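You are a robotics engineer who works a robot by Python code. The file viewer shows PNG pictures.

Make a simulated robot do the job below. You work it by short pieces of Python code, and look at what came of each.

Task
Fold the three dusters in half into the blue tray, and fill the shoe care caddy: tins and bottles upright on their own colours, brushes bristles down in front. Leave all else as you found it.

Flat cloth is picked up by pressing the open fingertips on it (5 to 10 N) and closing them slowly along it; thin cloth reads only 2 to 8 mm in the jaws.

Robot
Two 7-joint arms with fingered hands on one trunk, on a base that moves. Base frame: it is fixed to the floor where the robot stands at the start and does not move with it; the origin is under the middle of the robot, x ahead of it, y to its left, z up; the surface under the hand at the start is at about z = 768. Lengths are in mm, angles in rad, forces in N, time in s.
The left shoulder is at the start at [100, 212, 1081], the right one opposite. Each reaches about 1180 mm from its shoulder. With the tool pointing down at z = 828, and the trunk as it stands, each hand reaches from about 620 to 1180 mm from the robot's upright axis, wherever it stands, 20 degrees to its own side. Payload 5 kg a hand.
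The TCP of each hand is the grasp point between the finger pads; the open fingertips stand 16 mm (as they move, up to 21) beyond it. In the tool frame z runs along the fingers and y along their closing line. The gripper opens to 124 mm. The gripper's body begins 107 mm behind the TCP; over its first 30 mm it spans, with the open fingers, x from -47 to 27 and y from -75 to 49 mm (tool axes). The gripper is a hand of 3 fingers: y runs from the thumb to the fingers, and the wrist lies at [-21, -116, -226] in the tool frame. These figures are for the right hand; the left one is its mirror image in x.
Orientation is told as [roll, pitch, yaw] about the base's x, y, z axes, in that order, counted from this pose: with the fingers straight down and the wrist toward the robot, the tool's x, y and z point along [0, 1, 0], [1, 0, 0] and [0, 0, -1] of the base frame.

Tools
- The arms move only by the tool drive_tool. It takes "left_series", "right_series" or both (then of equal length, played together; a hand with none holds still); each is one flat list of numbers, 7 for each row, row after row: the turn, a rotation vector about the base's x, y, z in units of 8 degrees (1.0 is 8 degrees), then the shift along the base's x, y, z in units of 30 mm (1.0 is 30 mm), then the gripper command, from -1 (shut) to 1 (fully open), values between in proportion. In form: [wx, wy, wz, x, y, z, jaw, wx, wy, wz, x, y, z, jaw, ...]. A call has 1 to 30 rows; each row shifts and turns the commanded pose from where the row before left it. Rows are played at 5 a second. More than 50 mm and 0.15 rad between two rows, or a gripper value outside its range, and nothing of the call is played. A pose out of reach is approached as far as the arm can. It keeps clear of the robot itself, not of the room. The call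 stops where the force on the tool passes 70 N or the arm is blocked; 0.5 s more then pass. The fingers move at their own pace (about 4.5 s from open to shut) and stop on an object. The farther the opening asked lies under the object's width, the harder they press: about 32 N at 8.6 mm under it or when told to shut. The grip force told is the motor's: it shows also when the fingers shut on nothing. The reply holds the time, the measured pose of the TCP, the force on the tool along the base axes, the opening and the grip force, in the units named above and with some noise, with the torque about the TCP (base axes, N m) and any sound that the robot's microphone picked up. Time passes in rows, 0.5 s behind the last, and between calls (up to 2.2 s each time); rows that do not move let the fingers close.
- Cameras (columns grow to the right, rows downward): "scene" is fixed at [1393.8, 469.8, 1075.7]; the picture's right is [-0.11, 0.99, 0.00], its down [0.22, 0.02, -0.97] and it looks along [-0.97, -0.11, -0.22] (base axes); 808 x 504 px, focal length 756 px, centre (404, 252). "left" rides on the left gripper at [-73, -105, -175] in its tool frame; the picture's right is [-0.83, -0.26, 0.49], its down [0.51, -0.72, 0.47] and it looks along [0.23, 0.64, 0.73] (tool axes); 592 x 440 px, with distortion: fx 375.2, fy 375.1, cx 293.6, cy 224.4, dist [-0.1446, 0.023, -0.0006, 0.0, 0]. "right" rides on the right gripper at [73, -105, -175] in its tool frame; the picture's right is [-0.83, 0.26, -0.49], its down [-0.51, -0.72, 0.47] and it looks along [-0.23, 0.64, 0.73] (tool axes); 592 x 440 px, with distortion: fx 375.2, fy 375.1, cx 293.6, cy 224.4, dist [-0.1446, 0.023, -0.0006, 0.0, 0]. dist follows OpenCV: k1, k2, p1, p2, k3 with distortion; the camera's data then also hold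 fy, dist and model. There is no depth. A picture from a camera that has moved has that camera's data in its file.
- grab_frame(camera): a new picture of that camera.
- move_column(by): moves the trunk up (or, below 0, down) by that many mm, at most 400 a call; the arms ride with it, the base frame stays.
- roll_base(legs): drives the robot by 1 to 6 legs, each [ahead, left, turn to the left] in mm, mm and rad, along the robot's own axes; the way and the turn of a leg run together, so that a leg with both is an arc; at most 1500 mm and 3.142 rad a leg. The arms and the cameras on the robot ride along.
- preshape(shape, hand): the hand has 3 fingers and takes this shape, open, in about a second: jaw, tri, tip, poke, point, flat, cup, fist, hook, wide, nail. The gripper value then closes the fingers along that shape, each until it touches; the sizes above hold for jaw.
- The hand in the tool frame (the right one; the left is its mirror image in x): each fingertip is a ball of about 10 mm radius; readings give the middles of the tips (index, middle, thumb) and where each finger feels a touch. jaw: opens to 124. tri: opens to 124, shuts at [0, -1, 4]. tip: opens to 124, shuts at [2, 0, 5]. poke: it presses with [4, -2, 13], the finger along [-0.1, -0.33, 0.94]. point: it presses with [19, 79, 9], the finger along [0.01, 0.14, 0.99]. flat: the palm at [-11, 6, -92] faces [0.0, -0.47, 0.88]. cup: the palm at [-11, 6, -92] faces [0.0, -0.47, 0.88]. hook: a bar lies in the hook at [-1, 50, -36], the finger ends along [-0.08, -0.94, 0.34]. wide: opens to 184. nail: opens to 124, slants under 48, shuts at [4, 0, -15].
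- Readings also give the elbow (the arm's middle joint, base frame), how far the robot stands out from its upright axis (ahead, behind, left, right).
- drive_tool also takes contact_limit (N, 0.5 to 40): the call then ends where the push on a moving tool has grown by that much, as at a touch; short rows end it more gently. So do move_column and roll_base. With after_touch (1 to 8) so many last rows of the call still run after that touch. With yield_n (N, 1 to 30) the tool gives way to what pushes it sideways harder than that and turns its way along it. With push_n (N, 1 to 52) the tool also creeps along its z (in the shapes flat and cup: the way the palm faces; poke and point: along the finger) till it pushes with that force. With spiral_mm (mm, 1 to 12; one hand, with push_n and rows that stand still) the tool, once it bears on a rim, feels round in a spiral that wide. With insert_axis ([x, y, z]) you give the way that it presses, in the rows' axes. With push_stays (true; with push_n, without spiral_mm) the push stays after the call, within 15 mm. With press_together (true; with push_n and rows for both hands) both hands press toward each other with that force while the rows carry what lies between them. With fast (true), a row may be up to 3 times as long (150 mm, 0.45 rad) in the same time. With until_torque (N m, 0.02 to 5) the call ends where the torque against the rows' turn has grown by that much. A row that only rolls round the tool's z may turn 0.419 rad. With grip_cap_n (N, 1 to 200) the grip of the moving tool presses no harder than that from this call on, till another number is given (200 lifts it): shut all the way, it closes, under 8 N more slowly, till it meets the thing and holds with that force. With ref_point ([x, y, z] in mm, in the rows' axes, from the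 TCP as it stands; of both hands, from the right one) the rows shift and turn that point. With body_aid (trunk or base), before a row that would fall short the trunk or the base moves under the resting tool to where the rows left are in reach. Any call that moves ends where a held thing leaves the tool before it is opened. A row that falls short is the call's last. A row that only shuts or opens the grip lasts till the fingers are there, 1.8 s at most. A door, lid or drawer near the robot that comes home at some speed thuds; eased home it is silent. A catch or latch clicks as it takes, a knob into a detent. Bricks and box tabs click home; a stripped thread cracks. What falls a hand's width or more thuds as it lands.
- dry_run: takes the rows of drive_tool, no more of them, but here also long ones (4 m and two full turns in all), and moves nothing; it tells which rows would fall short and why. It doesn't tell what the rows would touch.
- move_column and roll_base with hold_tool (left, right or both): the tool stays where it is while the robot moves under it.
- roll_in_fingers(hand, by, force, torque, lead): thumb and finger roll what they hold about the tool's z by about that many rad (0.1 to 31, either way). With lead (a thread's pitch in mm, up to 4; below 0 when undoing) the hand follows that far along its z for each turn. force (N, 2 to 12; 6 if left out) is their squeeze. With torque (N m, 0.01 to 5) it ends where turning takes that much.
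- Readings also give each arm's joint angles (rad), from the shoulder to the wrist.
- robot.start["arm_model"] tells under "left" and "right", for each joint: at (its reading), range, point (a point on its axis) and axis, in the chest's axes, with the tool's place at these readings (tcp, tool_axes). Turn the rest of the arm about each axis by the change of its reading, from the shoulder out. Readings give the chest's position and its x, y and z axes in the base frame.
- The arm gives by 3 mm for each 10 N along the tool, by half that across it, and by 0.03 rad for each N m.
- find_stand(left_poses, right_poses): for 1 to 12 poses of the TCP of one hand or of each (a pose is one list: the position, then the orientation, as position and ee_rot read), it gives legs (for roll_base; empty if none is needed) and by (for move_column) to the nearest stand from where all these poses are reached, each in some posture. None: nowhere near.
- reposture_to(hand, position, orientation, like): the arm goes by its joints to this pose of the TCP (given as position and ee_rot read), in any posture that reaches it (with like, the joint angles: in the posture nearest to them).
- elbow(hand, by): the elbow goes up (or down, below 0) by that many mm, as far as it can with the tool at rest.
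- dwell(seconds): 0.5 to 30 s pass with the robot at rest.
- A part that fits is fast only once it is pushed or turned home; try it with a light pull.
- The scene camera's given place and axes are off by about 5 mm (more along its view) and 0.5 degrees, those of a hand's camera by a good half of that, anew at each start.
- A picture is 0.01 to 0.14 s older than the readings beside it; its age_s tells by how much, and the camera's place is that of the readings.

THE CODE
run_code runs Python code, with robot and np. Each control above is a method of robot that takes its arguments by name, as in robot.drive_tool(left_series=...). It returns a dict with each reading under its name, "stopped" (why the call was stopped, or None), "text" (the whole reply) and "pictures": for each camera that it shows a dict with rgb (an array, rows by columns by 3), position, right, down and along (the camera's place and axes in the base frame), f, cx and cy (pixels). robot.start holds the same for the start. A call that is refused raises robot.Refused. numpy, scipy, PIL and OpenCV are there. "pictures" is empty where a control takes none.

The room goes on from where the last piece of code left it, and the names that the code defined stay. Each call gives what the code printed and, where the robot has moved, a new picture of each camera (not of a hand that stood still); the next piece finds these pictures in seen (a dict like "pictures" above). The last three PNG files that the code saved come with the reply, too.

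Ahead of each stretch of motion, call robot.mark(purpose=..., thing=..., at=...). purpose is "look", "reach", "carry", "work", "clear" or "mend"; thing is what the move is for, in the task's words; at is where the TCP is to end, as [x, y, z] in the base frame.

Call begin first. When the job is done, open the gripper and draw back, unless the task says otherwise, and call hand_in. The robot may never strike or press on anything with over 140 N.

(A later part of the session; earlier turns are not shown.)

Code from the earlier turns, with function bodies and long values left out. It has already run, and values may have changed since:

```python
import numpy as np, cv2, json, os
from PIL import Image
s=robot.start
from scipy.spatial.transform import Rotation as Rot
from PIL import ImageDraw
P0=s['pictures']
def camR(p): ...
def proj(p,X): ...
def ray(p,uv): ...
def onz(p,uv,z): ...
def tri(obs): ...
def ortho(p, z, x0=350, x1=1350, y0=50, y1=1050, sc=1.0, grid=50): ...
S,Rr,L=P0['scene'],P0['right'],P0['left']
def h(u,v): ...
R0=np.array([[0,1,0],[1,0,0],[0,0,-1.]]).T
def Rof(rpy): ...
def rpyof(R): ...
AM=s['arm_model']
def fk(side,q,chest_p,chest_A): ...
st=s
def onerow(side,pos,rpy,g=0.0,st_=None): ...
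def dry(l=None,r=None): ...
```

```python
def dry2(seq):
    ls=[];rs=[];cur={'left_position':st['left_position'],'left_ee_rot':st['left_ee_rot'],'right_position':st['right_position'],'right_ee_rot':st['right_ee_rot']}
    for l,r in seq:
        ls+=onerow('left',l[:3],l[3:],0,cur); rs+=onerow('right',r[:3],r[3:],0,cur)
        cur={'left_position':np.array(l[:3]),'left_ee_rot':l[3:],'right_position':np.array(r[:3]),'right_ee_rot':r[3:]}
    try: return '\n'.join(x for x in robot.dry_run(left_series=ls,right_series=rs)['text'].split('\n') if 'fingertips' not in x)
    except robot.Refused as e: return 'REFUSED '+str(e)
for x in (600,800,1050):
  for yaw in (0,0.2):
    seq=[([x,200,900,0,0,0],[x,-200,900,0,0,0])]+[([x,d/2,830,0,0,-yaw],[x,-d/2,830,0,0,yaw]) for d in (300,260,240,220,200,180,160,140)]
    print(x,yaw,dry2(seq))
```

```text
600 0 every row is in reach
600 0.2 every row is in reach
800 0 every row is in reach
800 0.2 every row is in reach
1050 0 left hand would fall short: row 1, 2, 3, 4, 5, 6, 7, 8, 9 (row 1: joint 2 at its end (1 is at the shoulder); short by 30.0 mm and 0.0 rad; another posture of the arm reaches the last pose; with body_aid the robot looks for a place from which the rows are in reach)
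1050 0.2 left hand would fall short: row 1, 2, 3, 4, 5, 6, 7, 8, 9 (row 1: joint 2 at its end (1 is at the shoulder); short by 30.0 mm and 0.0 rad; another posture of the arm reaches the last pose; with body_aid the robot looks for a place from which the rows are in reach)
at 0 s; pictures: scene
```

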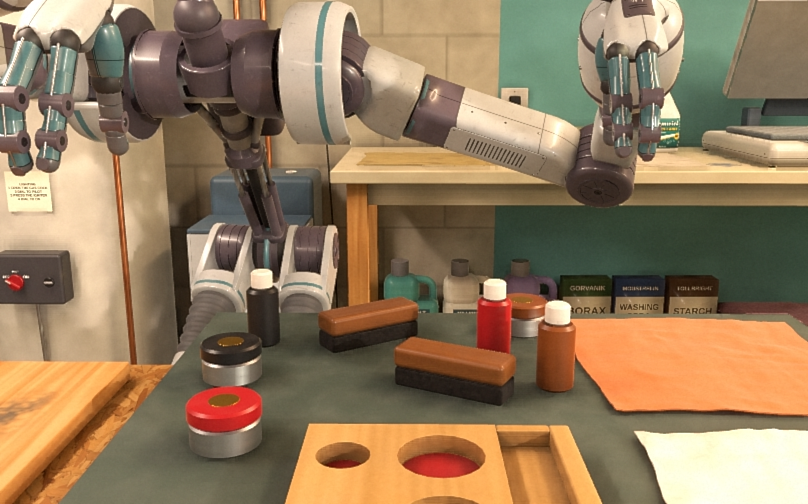

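```python
x=750
seq=[([x,200,900,0,0,0],[x,-200,900,0,0,0])]+[([x,d/2,830,0,0,0],[x,-d/2,830,0,0,0]) for d in (300,200,160,140,120,100,80,60,40,0)]
print(dry2(seq))
def crop(p,box,k=4,name='crop.png'):
    im=Image.fromarray(p['rgb']).crop(box); im=im.resize((im.width*k,im.height*k),Image.BICUBIC); im.save(name); return im
crop(S,(500,0,760,220),5,'c1.png'); crop(S,(0,0,380,380),3,'c2.png')
```

```text
left hand would fall short: row 7, 8, 9 (row 7: the arm would meet the other arm; short by 5.0 mm and 0.0 rad; another posture of the arm reaches the last pose; with body_aid the robot looks for a place from which the rows are in reach)
right hand would fall short: row 8, 9 (row 8: the arm would meet the other arm; short by 10.0 mm and 0.0 rad; another posture of the arm reaches the last pose; with body_aid the robot looks for a place from which the rows are in reach)
at 0 s; pictures: scene, c1.png, c2.png
```

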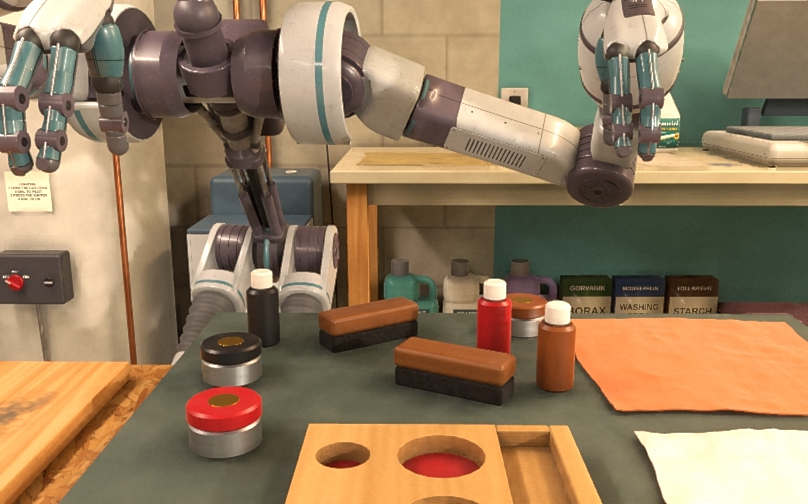

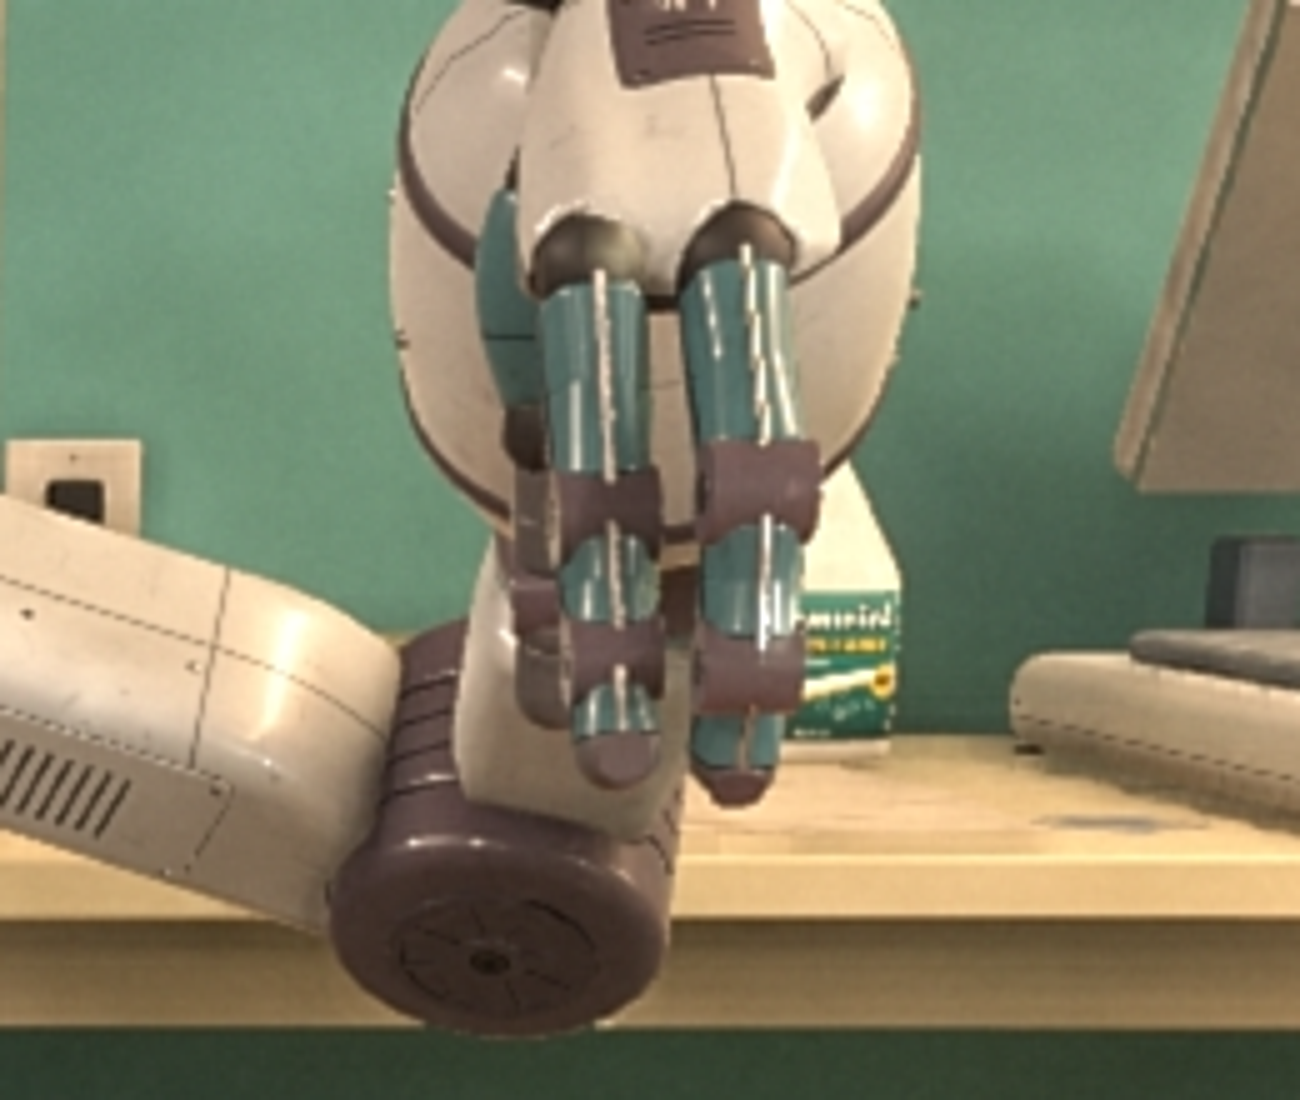

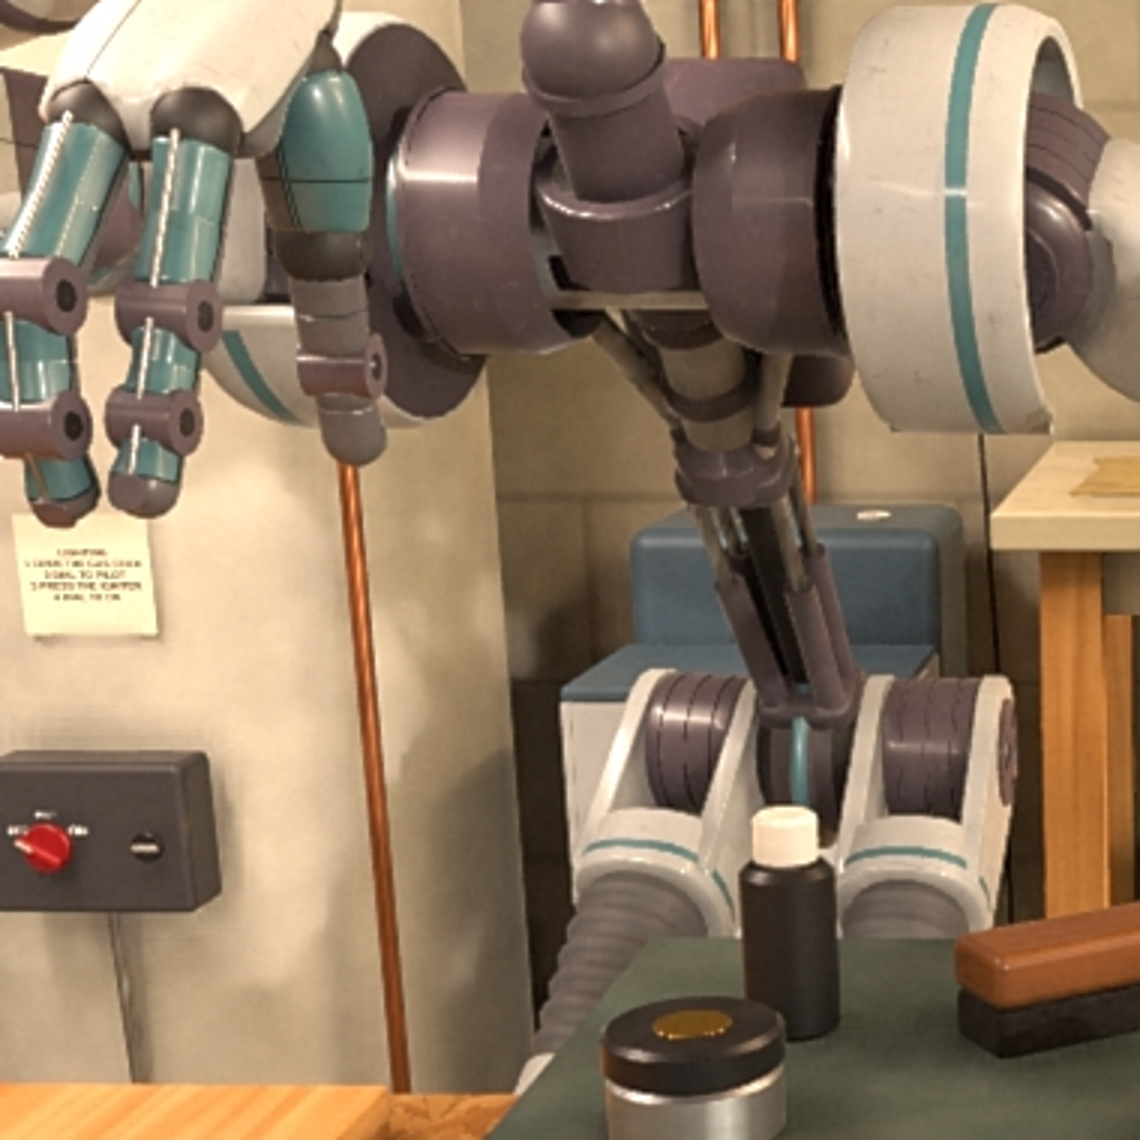

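```python
TH=0.090; O=np.array([482.,830.]); U=np.array([np.cos(TH),np.sin(TH)]); V=np.array([-np.sin(TH),np.cos(TH)])
def W(u,v,z=None):
    p=O+u*U+v*V
    return p if z is None else np.array([p[0],p[1],z])
def UV(p): d=np.asarray(p)[...,:2]-O; return np.stack([d@U,d@V],-1)
def orthoT(p,z,u0,u1,v0,v1,sc=1.0,grid=50):
    us=u1-(np.arange(int((u1-u0)*sc))+.5)/sc; vs=v1-(np.arange(int((v1-v0)*sc))+.5)/sc
    A,B=np.meshgrid(us,vs,indexing='ij')
    XY=O+A[...,None]*U+B[...,None]*V
    Wp=np.concatenate([XY,np.full(A.shape+(1,),z)],-1)
    uv,dep=proj(p,Wp); q=(Wp-p['position'])@camR(p).T
    uv[(dep<=1)|((q[...,0]**2+q[...,1]**2)/np.maximum(dep,1)**2>2.2)]=-100
    im=Image.fromarray(cv2.remap(p['rgb'],uv[...,0].astype(np.float32),uv[...,1].astype(np.float32),cv2.INTER_CUBIC))
    if grid:
        d=ImageDraw.Draw(im,'RGBA')
        for x in range(int(np.ceil(u0/grid)*grid),int(u1)+1,grid):
            d.line([(0,(u1-x)*sc),(im.width,(u1-x)*sc)],fill=(255,255,255,60)); d.text((2,(u1-x)*sc),str(x),fill=(0,255,255,255))
        for y in range(int(np.ceil(v0/grid)*grid),int(v1)+1,grid):
            d.line([((v1-y)*sc,0),((v1-y)*sc,im.height)],fill=(255,255,255,60)); d.text(((v1-y)*sc+2,2),str(y),fill=(0,255,255,255))
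    return im
orthoT(L,803,-50,1050,-750,50,1.2).save('tL.png')
orthoT(S,803,-50,500,-750,50,1.2).save('tS.png')
# poses as they would be from the planned stand, tested from the present one
def rel(stand,u,v,z,pitch=0,yaw=0): return [u-stand[0],v-stand[1],z,0,pitch,yaw]
stand=(-330,-470)
def dry1(side,seq):
    rows=[];cur=st
    for l in seq:
        rows+=onerow(side,l[:3],l[3:],0,cur); cur={side+'_position':np.array(l[:3]),side+'_ee_rot':l[3:]}
    return '\n'.join(x for x in robot.dry_run(**{side+'_series':rows})['text'].split('\n') if 'fingertips' not in x)
for nm,u in (('orange',160),('white',458)):
    print(nm,dry2([(rel(stand,u,-46,z),rel(stand,u,-246,z)) for z in (950,815,990)]))
print(dry1('right',[rel(stand,700,-586,990),rel(stand,840,-586,930,-.4),rel(stand,720,-586,840,-.4)]))
print(dry1('right',[rel(stand,600,-586,950),rel(stand,720,-586,900,-.1),rel(stand,835,-586,825,-.2)]))
```

```text
orange every row is in reach
white every row is in reach
every row is in reach
every row is in reach
at 0 s; pictures: scene, tL.png, tS.png
```

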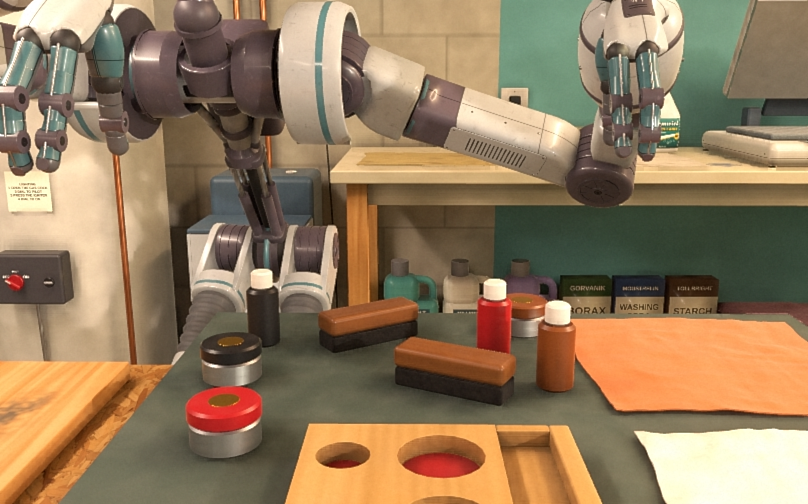

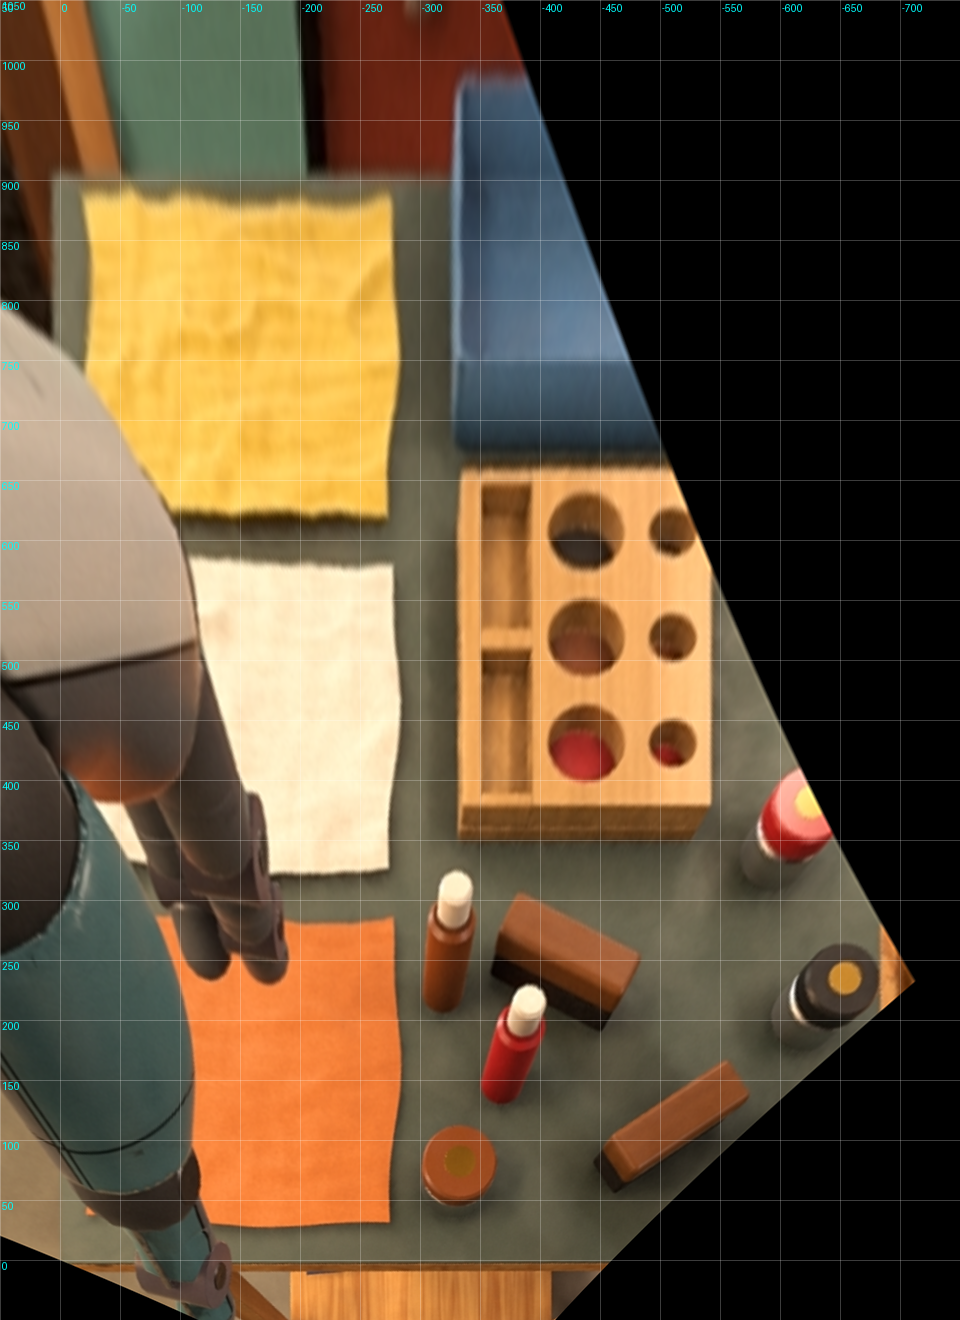

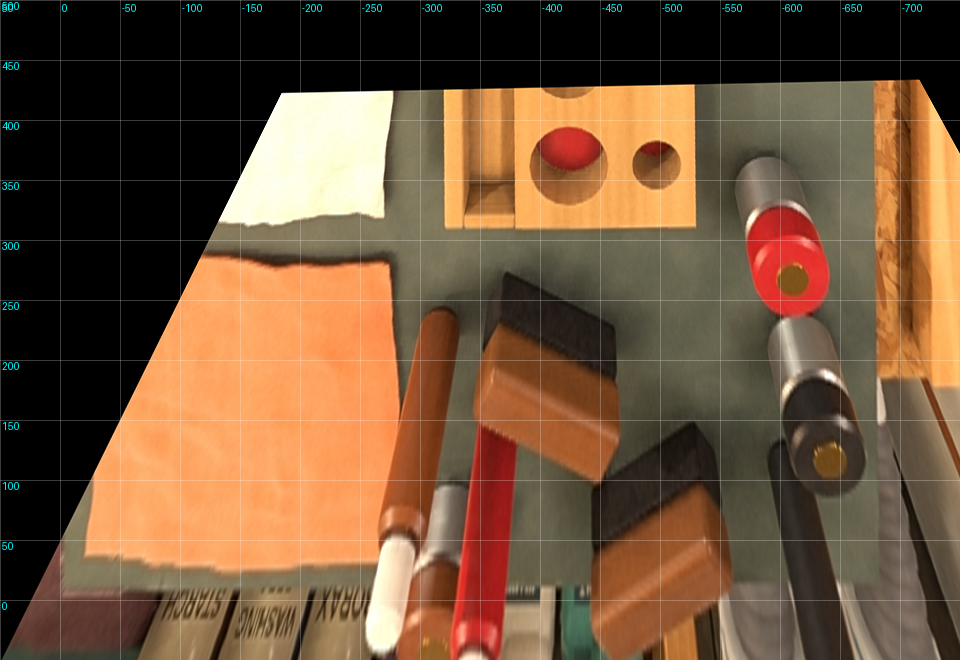

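```python
from scipy.optimize import least_squares
RNG=np.array(AM['left']['range'])
def ik(side,pos,R,q0,cp=None,cA=None,elbow_z=None,w=1e-3):
    cp=np.array(st['chest position']) if cp is None else cp; cA=st['chest axes'] if cA is None else cA
    q0=np.clip(q0,RNG[:,0]+1e-3,RNG[:,1]-1e-3)
    def f(q):
        p,Rt,pts=fk(side,q,cp,cA)
        e=np.r_[(p-pos)/100,Rot.from_matrix(Rt@R.T).as_rotvec()*3,w*(q-q0)]
        if elbow_z is not None: e=np.r_[e,(pts[3,2]-elbow_z)/3000]
        return e
    r=least_squares(f,q0,bounds=(RNG[:,0],RNG[:,1]))
    p,Rt,pts=fk(side,r.x,cp,cA)
    return r.x,np.linalg.norm(p-pos),pts
qr=np.array(s['right_joint angles']); ql=np.array(s['left_joint angles'])
for nm,(u,v,z,pt) in {'or_pre':(155,-50,900,0),'or':(155,-50,815,0),'or_up':(155,-50,980,0),'wh':(452,-50,815,0),'tray':(835,-380,930,-.4),'tray2':(715,-380,840,-.4)}.items():
    l=rel(stand,u,v,z,pt)
    for ez in (1000,1100,1200,1300):
        q,e,pts=ik('left',np.array(l[:3]),Rof(l[3:]),np.array([1.5,1.2,-.5,2,1.3,-1.7,1.0]),elbow_z=ez)
        print(nm,ez,q.round(2),round(e,1),pts[3].round(0))
for nm,(u,v,z,pt) in {'or':(155,-250,815,0),'or_up':(155,-250,980,0),'wh':(452,-250,815,0)}.items():
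    l=rel(stand,u,v,z,pt)
    q,e,pts=ik('right',np.array(l[:3]),Rof(l[3:]),qr)
    print('R',nm,q.round(2),round(e,1),pts[3].round(0),pts[5].round(0))
```

```text
or_pre 1000 [ 2.85  1.89 -1.97  2.51  1.24 -1.34  0.66] 0.0 [  15.  677. 1000.]
or_pre 1100 [ 2.1   1.86 -1.35  2.51  1.27 -1.11  0.74] 0.0 [  -3.  680. 1100.]
or_pre 1200 [ 1.51  1.97 -0.89  2.51  1.28 -0.89  0.82] 0.0 [  -7.  664. 1200.]
or_pre 1300 [ 1.16  2.13 -0.67  2.51  1.26 -0.65  0.92] 0.0 [   7.  628. 1300.]
or 1000 [ 2.72  1.92 -2.11  2.51  1.03 -1.16  0.7 ] 0.0 [  -7.  672. 1000.]
or 1100 [ 2.03  1.86 -1.55  2.51  1.01 -0.96  0.83] 0.0 [1.00e+00 6.81e+02 1.10e+03]
or 1200 [ 1.34  1.93 -0.99  2.51  0.95 -0.76  1.01] 0.0 [  25.  670. 1200.]
or 1300 [ 0.9   2.1  -0.7   2.51  0.79 -0.56  1.29] 0.0 [  68.  637. 1300.]
or_up 1000 [ 2.97  1.81 -1.85  2.46  1.42 -1.48  0.66] 0.0 [  49.  685. 1019.]
or_up 1100 [ 2.16  1.82 -1.15  2.46  1.47 -1.28  0.69] 0.0 [  13.  683. 1100.]
or_up 1200 [ 1.57  1.97 -0.7   2.46  1.52 -1.04  0.71] 0.0 [ -15.  662. 1200.]
or_up 1300 [ 1.28  2.16 -0.55  2.46  1.58 -0.78  0.72] 0.0 [ -25.  620. 1300.]
wh 1000 [ 1.68  1.22 -1.01  1.85  1.05 -1.14  0.64] 0.0 [ 277.  650. 1000.]
wh 1100 [ 2.36  1.25 -1.85  1.85  1.15 -0.92  0.76] 0.0 [ 283.  655. 1100.]
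wh 1200 [ 2.87  1.11 -2.51  1.85  1.23 -0.69  0.89] 0.0 [ 299.  632. 1200.]
wh 1300 [ 2.9   1.09 -2.57  1.85  1.24 -0.66  0.91] 0.1 [ 302.  627. 1211.]
tray 1000 [ 1.99  0.19 -0.91  0.8   0.46 -0.9   0.57] 0.0 [ 569.  274. 1000.]
tray 1100 [ 2.25  0.27 -1.66  0.8   0.92 -0.71  0.88] 0.0 [ 571.  302. 1100.]
tray 1200 [ 2.52  0.13 -2.46  0.8   1.48 -0.41  1.1 ] 0.0 [ 563.  250. 1200.]
tray 1300 [ 2.54  0.09 -2.57  0.8   1.58 -0.37  1.1 ] 0.1 [ 562.  237. 1209.]
tray2 1000 [ 2.01  0.51 -1.41  1.36  0.49 -0.96  1.12] 0.0 [ 527.  414. 1000.]
tray2 1100 [ 2.27  0.5  -1.85  1.36  0.62 -0.83  1.4 ] 0.0 [ 537.  409. 1100.]
tray2 1200 [ 2.52  0.37 -2.3   1.36  0.7  -0.66  1.73] 0.0 [ 541.  359. 1200.]
tray2 1300 [ 2.64  0.24 -2.57  1.36  0.71 -0.53  1.98] 0.0 [ 539.  306. 1251.]
R or [ 2.12  0.03 -1.61  2.17  0.91 -1.91  2.04] 0.0 [ 578. -192. 1040.] [ 369.  199. 1041.]
R or_up [ 2.39  0.04 -1.4   2.14  1.24 -1.94  2.  ] 0.0 [ 571. -195. 1174.] [ 369.  199. 1206.]
R wh [ 2.15  0.12 -1.59  1.58  0.87 -1.48  1.49] 0.0 [ 578. -235. 1054.] [ 666.  199. 1041.]
at 0 s; pictures: none, as the robot has not moved
```

```python
LOG=[]   # all pictures with readings
LOG.append(('start',s['pictures'],s))
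def upd(r,tag=''):
    global st
    st=dict(st); st.update({k:v for k,v in r.items() if k!='pictures'})
    if r.get('pictures'): LOG.append((tag,r['pictures'],dict(st)))
    return r
def show(r=None,sides=('left','right')):
    r=r or st
    print('t',r.get('time_s'),'stopped',r.get('stopped'),'base',r.get('robot x, y, heading'),'chest',r.get('chest position'))
    for sd in sides:
        if sd+'_position' not in r: continue
        p=np.array(r[sd+'_position']); e=np.array(r[sd+'_ee_rot'])
        print(' ',sd,'uvz',UV(p).round(1),p[2],'rpy',(e-[0,0,TH]).round(3),'F',r.get(sd+'_ft_force'),'w',r.get(sd+'_width'),'grip',r.get(sd+'_grip_force'))
        print('     q',r.get(sd+'_joint angles'),'elbow uvz',UV(r[sd+'_elbow']).round(0),r[sd+'_elbow'][2],'tips',r.get(sd+'_fingertips'))
    for k in r:
        if any(w in k for w in ('touch','sound','feel','mean')): print('  ',k,r[k])
stand1=(-480,-350)
l=rel(stand1,155,-50,1010)
q,e,pts=ik('left',np.array(l[:3]),Rof(l[3:]),np.array([1.9,1.3,-.9,2,1.3,-1.7,1.0]),elbow_z=1110); print(q.round(2),e,pts[3])
robot.mark(purpose='reach',thing='orange duster',at=[float(x) for x in W(155,-50,1010)])
r=upd(robot.reposture_to(hand='left',position=[float(x) for x in l[:3]],orientation=[0,0,0],like=[float(x) for x in q])); print(r['text'])
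```

```text
[ 2.32  1.29 -1.31  2.26  1.3  -1.47  0.96] 2.7504570115061303e-05 [ 264.40761841  661.41065188 1109.93070239]
time_s: 7.3
left_position: [634.6, 300.0, 1010.1]
left_ee_rot: [-0.003, 0.0, 0.003]
left_ft_force: [-0.1, 0.2, 0.0]
left_wrist_torque: [-0.02, -0.01, 0.0]
left_width: 123.7
left_grip_force: 0.1
left_shape: jaw
left_fingertips: [[-9.0, 71.2, 5.0], [15.9, 70.5, 4.6], [0.5, -71.8, 1.8]]
left_joint angles: [2.248, 1.283, -1.225, 2.258, 1.295, -1.494, 0.962]
left_elbow: [268.0, 660.8, 1100.9]
right_position: [705.4, 81.8, 1012.8]
right_ee_rot: [0.002, -0.002, 0.0]
right_ft_force: [0.1, 0.0, 0.1]
right_wrist_torque: [0.0, 0.01, 0.01]
right_width: 123.7
right_grip_force: 0.1
right_shape: jaw
right_fingertips: [[9.3, 70.4, 4.1], [-15.8, 72.1, 5.2], [0.0, -71.5, 1.8]]
right_joint angles: [2.354, 0.417, -1.391, 1.937, 1.133, -1.695, 1.454]
right_elbow: [546.0, -373.0, 1155.1]
trunk travel left (down, up): [-270.0, 294.0]
robot x, y, heading: [0.0, 0.8, -0.001]
stands out: [800.0, 300.0, 740.0, 450.0]
chest position: [84.0, -0.1, 1093.4]
chest axes: [[0.805, -0.0001, -0.5932], [0.0001, 1.0, 0.0], [0.5932, -0.0001, 0.805]]
at 7 s; pictures: scene, left
```

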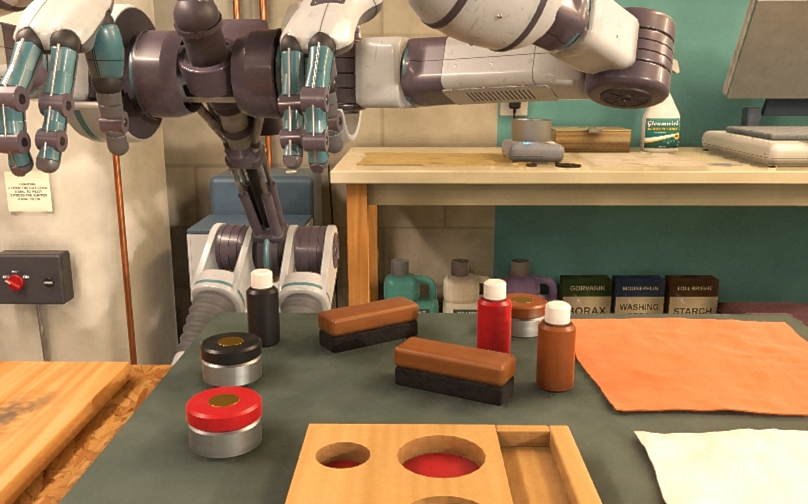

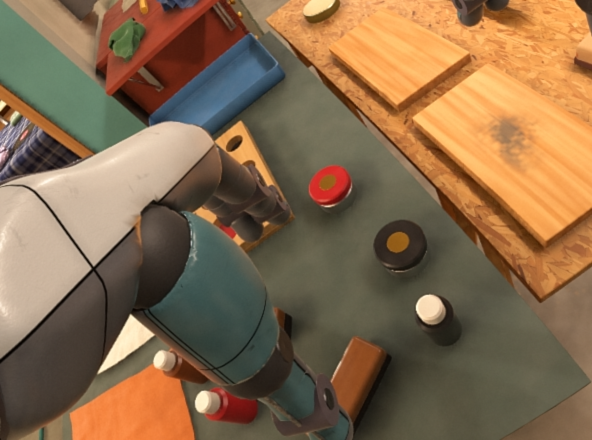

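```python
def leg_to(u,v,heading=TH):
    x,y,hd=st['robot x, y, heading']; d=W(u,v)-[x,y]; dth=heading-hd
    a=hd+dth/2; k=1 if abs(dth)<1e-4 else (dth/2)/np.sin(dth/2)
    return [float(k*(d[0]*np.cos(a)+d[1]*np.sin(a))),float(k*(-d[0]*np.sin(a)+d[1]*np.cos(a))),float(dth)]
lg=leg_to(*stand1); print(lg, W(*stand1))
robot.mark(purpose='reach',thing='orange duster',at=[float(x) for x in W(155,-50,1010)])
r=upd(robot.roll_base(legs=[lg]),'stand1'); show(r); print(UV(st['robot x, y, heading'][:2]), st['stands out'])
```

```text
[54.84526337540496, 435.6172589162525, 0.091] [ 35.40018037 438.27483983]
t 11.8 stopped None base [36.2, 445.6, 0.09] chest [117.7, 449.8, 1093.6]
  left uvz [153.8 -45.8] 1010.7 rpy [-0.002  0.     0.004] F [-0.1, -0.2, -0.1] w 123.7 grip 0.0
     q [2.248, 1.283, -1.223, 2.257, 1.295, -1.494, 0.96] elbow uvz [-214.  315.] 1101.2 tips [[-9.0, 71.2, 5.0], [15.9, 70.5, 4.6], [0.5, -71.8, 1.8]]
  right uvz [ 224.4 -263.6] 1013.4 rpy [ 0.004 -0.002 -0.001] F [-0.1, -0.3, 0.1] w 123.7 grip 0.1
     q [2.354, 0.417, -1.391, 1.937, 1.133, -1.696, 1.454] elbow uvz [  66. -718.] 1155.0 tips [[9.3, 70.4, 4.1], [-15.8, 72.1, 5.2], [0.0, -71.5, 1.8]]
[-478.54504269 -342.77637334] [800.0, 300.0, 740.0, 450.0]
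at 12 s; pictures: scene, right, left
```

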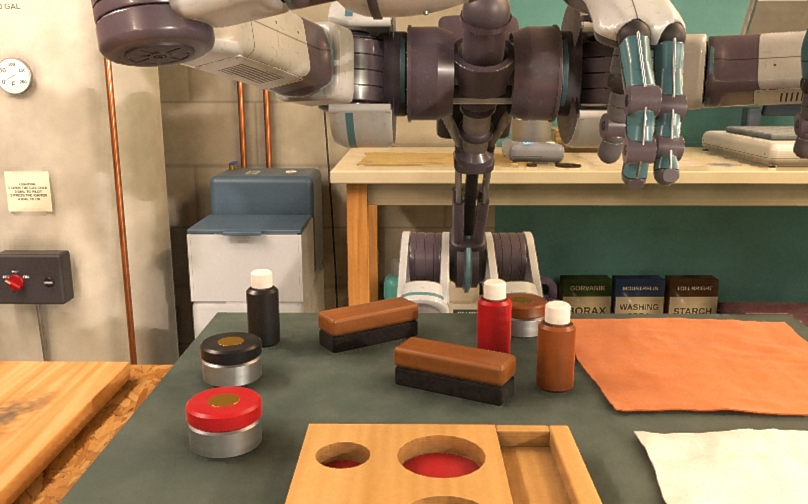

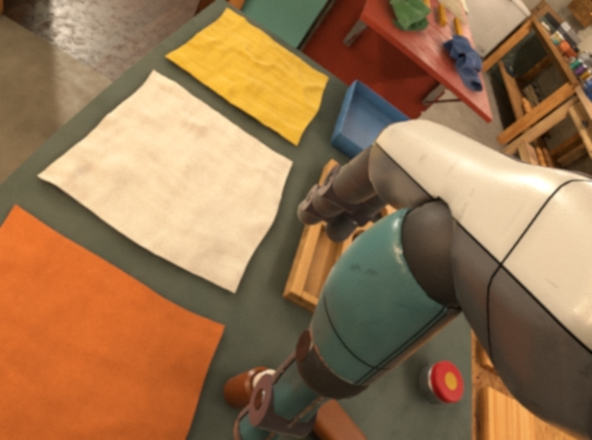

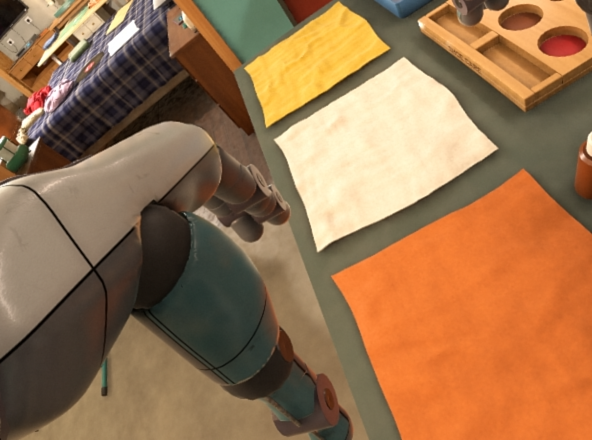

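```python
P1=dict(seen)
orthoT(P1['left'],803,0,950,-450,50,1.3).save('tL.png')
orthoT(P1['right'],803,0,950,-450,50,1.3).save('tR.png')
a=Image.open('tL.png');b=Image.open('tR.png');c=Image.new('RGB',(a.width*2,a.height));c.paste(a,(0,0));c.paste(b,(a.width,0));c.save('both.png')
os.remove('tL.png');os.remove('tR.png')
L1,R1=P1['left'],P1['right']
for k,o in {'white nl':[(L1,(317,251)),(R1,(37,176))],'white nr':[(L1,(498,148)),(R1,(235,293))],'white fl':[(L1,(274,140)),(R1,(153,70))],'white fr':[(L1,(404,57)),(R1,(293,161))],
 'or fl':[(L1,(331,276)),(R1,(16,205))],'or fr':[(L1,(524,168)),(R1,(225,324))],'y nl':[(L1,(267,127)),(R1,(166,56))],'y nr':[(L1,(390,47)),(R1,(297,144))]}.items():
    X,e=tri(o); print(k,UV(X).round(1),X[2],e)
```

```text
white nl [336.9 -11.8] 785.4 [1.2, 1.2]
white nr [ 332.5 -277.2] 784.2 [2.2, 2.2]
white fl [615.3  -8.6] 771.4 [0.8, 0.8]
white fr [ 616.4 -284.4] 766.7 [1.2, 1.2]
or fl [296.3 -15.2] 778.9 [1.0, 1.0]
or fr [ 289.4 -281.3] 785.3 [0.7, 0.7]
y nl [667.8  -4.1] 768.8 [0.4, 0.4]
y nr [ 646.5 -276. ] 779.4 [1.5, 1.5]
at 12 s; pictures: both.png
```

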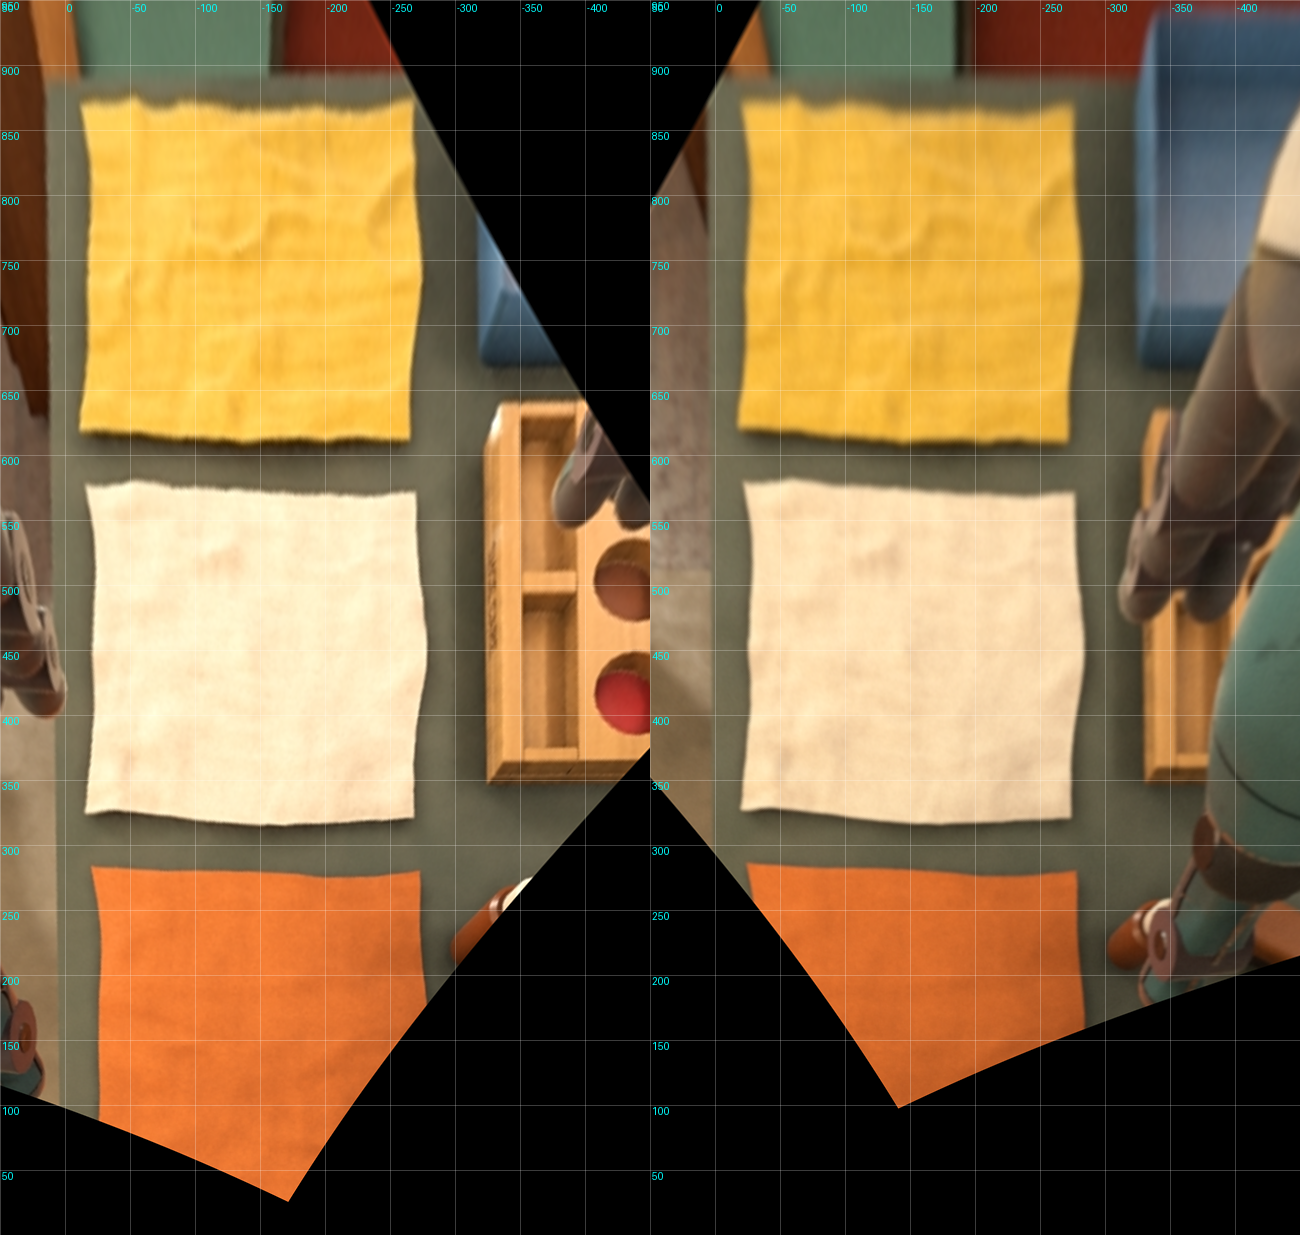

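```python
def K(u,v,z,w=None,pitch=0,yaw=0,roll=0): return dict(p=W(u,v,z),R=Rof([roll,pitch,TH+yaw]),w=w)
GW={'left':124.,'right':124.}
def g_of(w): return float(np.clip(w/62.-1,-1,1))
def plan(keys,speeds=200,smooth=0.6,tmin=None,wrate=0.6,hold=0):
    """keys: {side:[K,...]}; smooth path, returns {side: rows(n,7)}"""
    sides=list(keys); n=len(keys[sides[0]])
    if np.isscalar(speeds): speeds=[speeds]*n
    N={}
    for sd in sides:
        p0=np.array(st[sd+'_position'],float); Rs=Rof(st[sd+'_ee_rot'])
        N[sd]=([p0]+[k['p'] for k in keys[sd]],[Rs]+[k['R'] for k in keys[sd]])
    T=[0]
    for i in range(n):
        t=0.02
        for sd in sides:
            P,Rm=N[sd]
            t=max(t,np.linalg.norm(P[i+1]-P[i])/speeds[i],Rot.from_matrix(Rm[i+1]@Rm[i].T).magnitude()/wrate)
        if tmin is not None: t=max(t,tmin[i])
        T.append(T[-1]+t)
    T=np.array(T); nr=int(np.ceil((T[-1]+smooth)/0.2-1e-6)); T*= (nr*0.2-smooth)/T[-1]
    ts=np.arange(nr+1)*0.2; ker=np.linspace(0,smooth,41); wk=np.sin(np.pi*ker/smooth)**1+1e-9; wk/=wk.sum()
    out={}
    for sd in sides:
        P,Rm=N[sd]; X=np.c_[np.array(P),[Rot.from_matrix(R@Rm[0].T).as_rotvec() for R in Rm]]
        Y=np.array([[np.interp(t-ker,T,X[:,j])@wk for j in range(6)] for t in ts])
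        rows=[]; w=GW[sd]
        for i in range(nr):
            seg=min(n-1,max(0,np.searchsorted(T,ts[i+1]-smooth/2)-1))
            for k in keys[sd][:seg+1]:
                if k['w'] is not None: w=k['w']
            dr=(Rot.from_rotvec(Y[i+1,3:])*Rot.from_rotvec(Y[i,3:]).inv()).as_rotvec()
            rows.append(list(np.degrees(dr)/8)+list((Y[i+1,:3]-Y[i,:3])/30)+[g_of(w)])
        rows+=[[0]*6+[g_of(w)]]*hold
        out[sd]=np.array(rows)
    return out
def flat(a): return [float(x) for x in np.asarray(a).ravel()]
def drytest(pl):
    kw={sd+'_series':flat(a[:30]) for sd,a in pl.items()}
    return '\n'.join(x for x in robot.dry_run(**kw)['text'].split('\n') if 'fingertips' not in x)
def run(pl,tag='',**opt):
    n=len(next(iter(pl.values()))); r=None
    for i in range(0,n,30):
        r=upd(robot.drive_tool(**{sd+'_series':flat(a[i:i+30]) for sd,a in pl.items()},**opt),tag)
        for sd,a in pl.items(): GW[sd]=(a[i:i+30][-1,6]+1)*62
        if r['stopped']: break
    return r
def go(keys,purpose,thing,speeds=200,tag='',opt={},**kw):
    pl=plan(keys,speeds,**kw); t=drytest(pl)
    if 'every row is in reach' not in t: print('DRY:',t); raise RuntimeError('not in reach')
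    sd=list(keys)[0]
    robot.mark(purpose=purpose,thing=thing,at=flat(keys[sd][-1]['p']))
    return run(pl,tag or thing,**opt)
r=go({'left':[K(158,-52,900,44),K(158,-52,836,44)],'right':[K(156,-254,900,44),K(156,-254,836,44)]},'reach','orange duster',speeds=[90,60])
show(r)
```

```text
t 15.3 stopped None base [36.2, 445.9, 0.09] chest [118.1, 451.1, 1092.7]
  left uvz [158.5 -51. ] 836.0 rpy [-0.002  0.     0.004] F [-0.2, -0.2, 0.0] w 43.5 grip 0.0
     q [1.991, 1.314, -1.382, 2.316, 0.956, -1.257, 1.086] elbow uvz [-228.  321.] 1054.1 tips [[-8.1, 31.5, 4.7], [14.8, 31.3, 4.5], [0.9, -31.9, 4.3]]
  right uvz [ 156.4 -252.6] 835.8 rpy [ 0.002 -0.002 -0.001] F [-0.1, 0.1, 0.0] w 43.7 grip 0.1
     q [2.162, 0.415, -1.573, 2.136, 0.883, -1.665, 1.691] elbow uvz [  72. -716.] 1060.1 tips [[8.2, 32.7, 4.9], [-15.1, 31.9, 4.4], [0.0, -32.6, 3.5]]
at 15 s; pictures: scene, right, left
```

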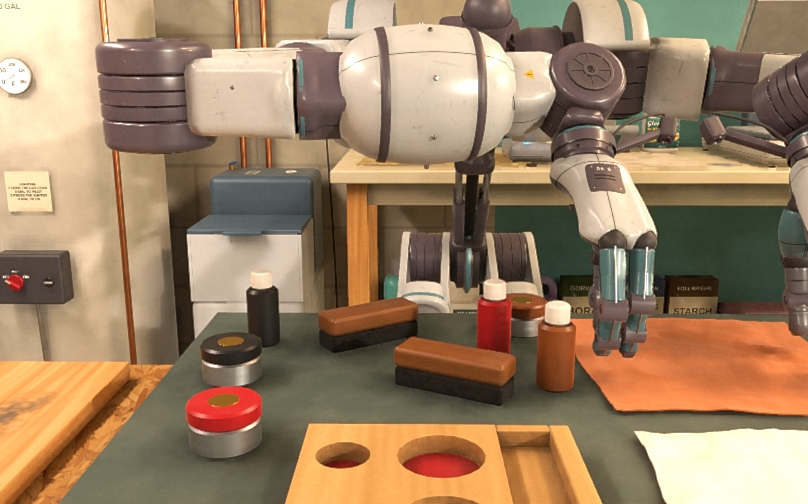

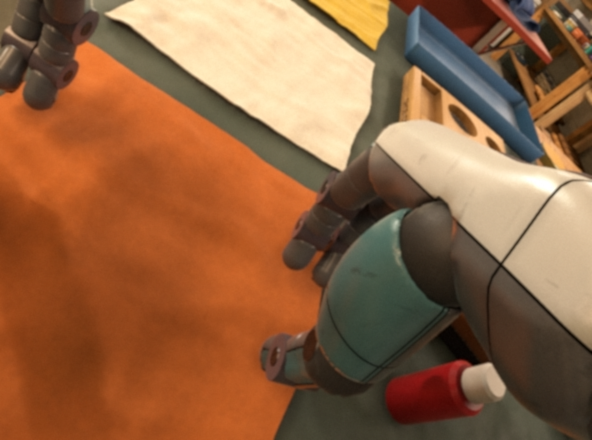

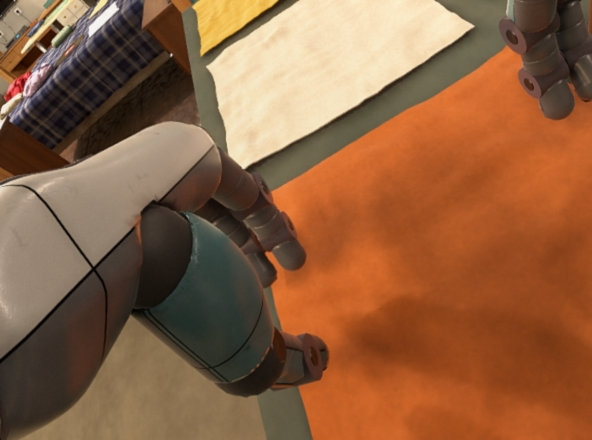

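```python
def tips(sd,s_=None):
    s_=s_ or st
    return np.array(s_[sd+'_position'])+np.array(s_[sd+'_fingertips'])@Rof(s_[sd+'_ee_rot']).T
def mk(im,u1,v1,sc,pts,rad=10,col=(0,255,0)):
    d=ImageDraw.Draw(im)
    for u,v in pts: d.ellipse([(v1-v-rad)*sc,(u1-u-rad)*sc,(v1-v+rad)*sc,(u1-u+rad)*sc],outline=col)
    return im
def side_by_side(ims,name):
    c=Image.new('RGB',(sum(i.width for i in ims),max(i.height for i in ims))); x=0
    for i in ims: c.paste(i,(x,0)); x+=i.width
    c.save(name)
tp=np.r_[UV(tips('left')),UV(tips('right'))]
side_by_side([mk(orthoT(seen[c],803,0,400,-330,20,1.6),400,20,1.6,tp) for c in ('left','right','scene')],'both.png')
print(tp.round(1))
```

```text
[[ 190.   -59. ]
 [ 189.7  -36.1]
 [ 126.5  -50.3]
 [ 189.1 -244.4]
 [ 188.3 -267.7]
 [ 123.8 -252.5]]
at 15 s; pictures: both.png
```

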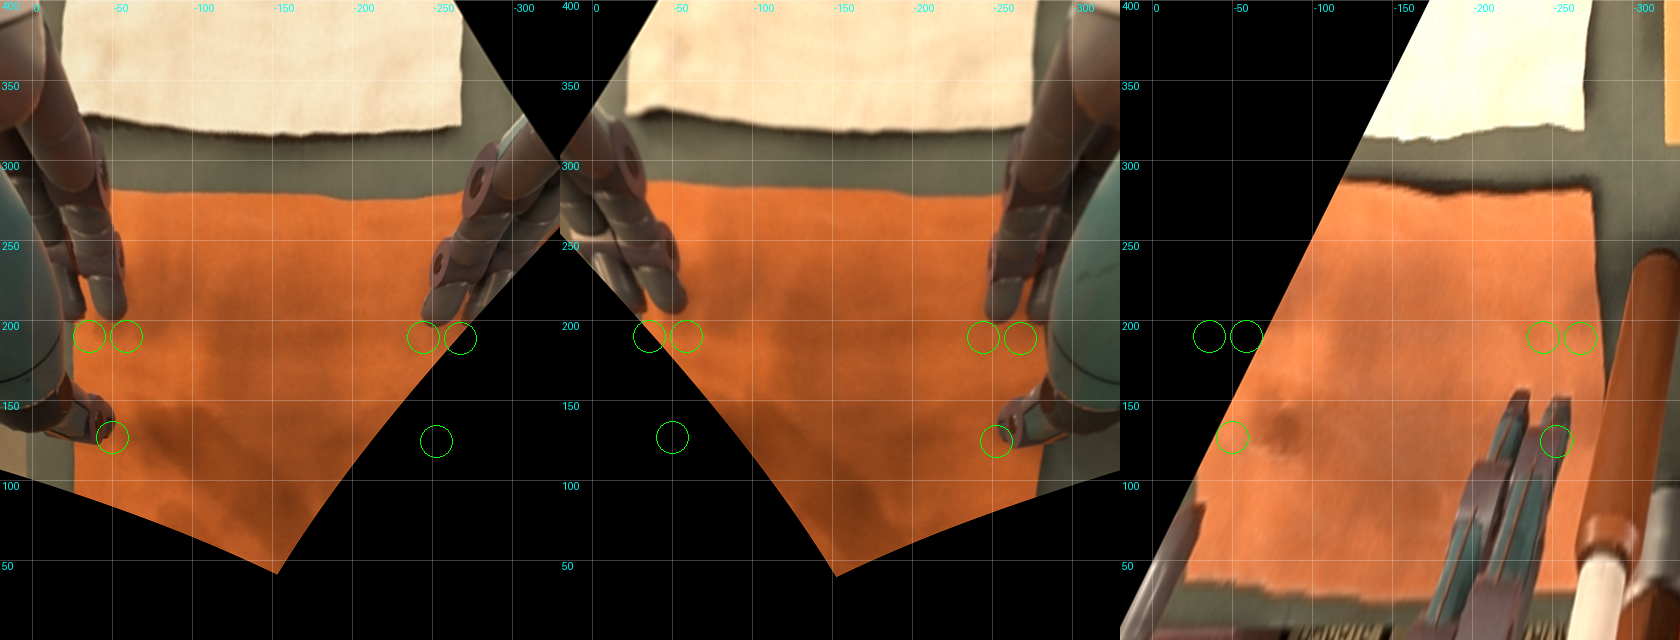

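```python
def still(n,w): return np.array([[0]*6+[g_of(w)]]*n,float)
robot.mark(purpose='reach',thing='orange duster',at=flat(W(158,-52,815)))
r=run({'left':still(11,44),'right':still(11,44)},'press',push_n=7)
print(r['text'])
```

```text
time_s: 18.0
left_position: [644.1, 793.2, 818.4]
left_ee_rot: [-0.002, -0.003, 0.098]
left_ft_force: [1.2, 0.8, 8.5]
left_mean force: [0.36, 0.26, 3.1]
left_wrist_torque: [0.0, 0.1, 0.08]
left_width: 45.1
left_grip_force: 0.2
left_shape: jaw
left_fingertips: [[-9.2, 31.3, 4.8], [15.0, 32.1, 4.7], [0.4, -31.7, 2.6]]
left_touch: [-, -, [-5.3, -36.5, 15.4]]
left_joint angles: [1.955, 1.314, -1.393, 2.314, 0.911, -1.234, 1.103]
left_elbow: [225.9, 1129.0, 1048.0]
right_position: [660.7, 592.4, 818.4]
right_ee_rot: [0.002, -0.002, 0.089]
right_ft_force: [0.9, -0.1, 6.3]
right_mean force: [0.39, 0.04, 2.87]
right_wrist_torque: [-0.05, 0.05, 0.01]
right_width: 44.6
right_grip_force: 0.1
right_shape: jaw
right_fingertips: [[8.2, 32.7, 4.9], [-14.6, 31.6, 4.9], [0.5, -32.9, 3.9]]
right_joint angles: [2.136, 0.415, -1.588, 2.133, 0.848, -1.656, 1.695]
right_elbow: [617.0, 122.9, 1048.2]
left joints allow a turn about the tool's z of: [4.014, -1.745]
right joints allow a turn about the tool's z of: [1.396, -4.538]
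trunk travel left (down, up): [-270.0, 293.0]
robot x, y, heading: [36.2, 445.9, 0.09]
stands out: [720.0, 300.0, 750.0, 440.0]
chest position: [117.3, 450.7, 1092.7]
chest axes: [[0.8017, 0.0731, -0.5933], [-0.0906, 0.9959, 0.0002], [0.5909, 0.0536, 0.805]]
at 18 s; pictures: scene, right, left
```

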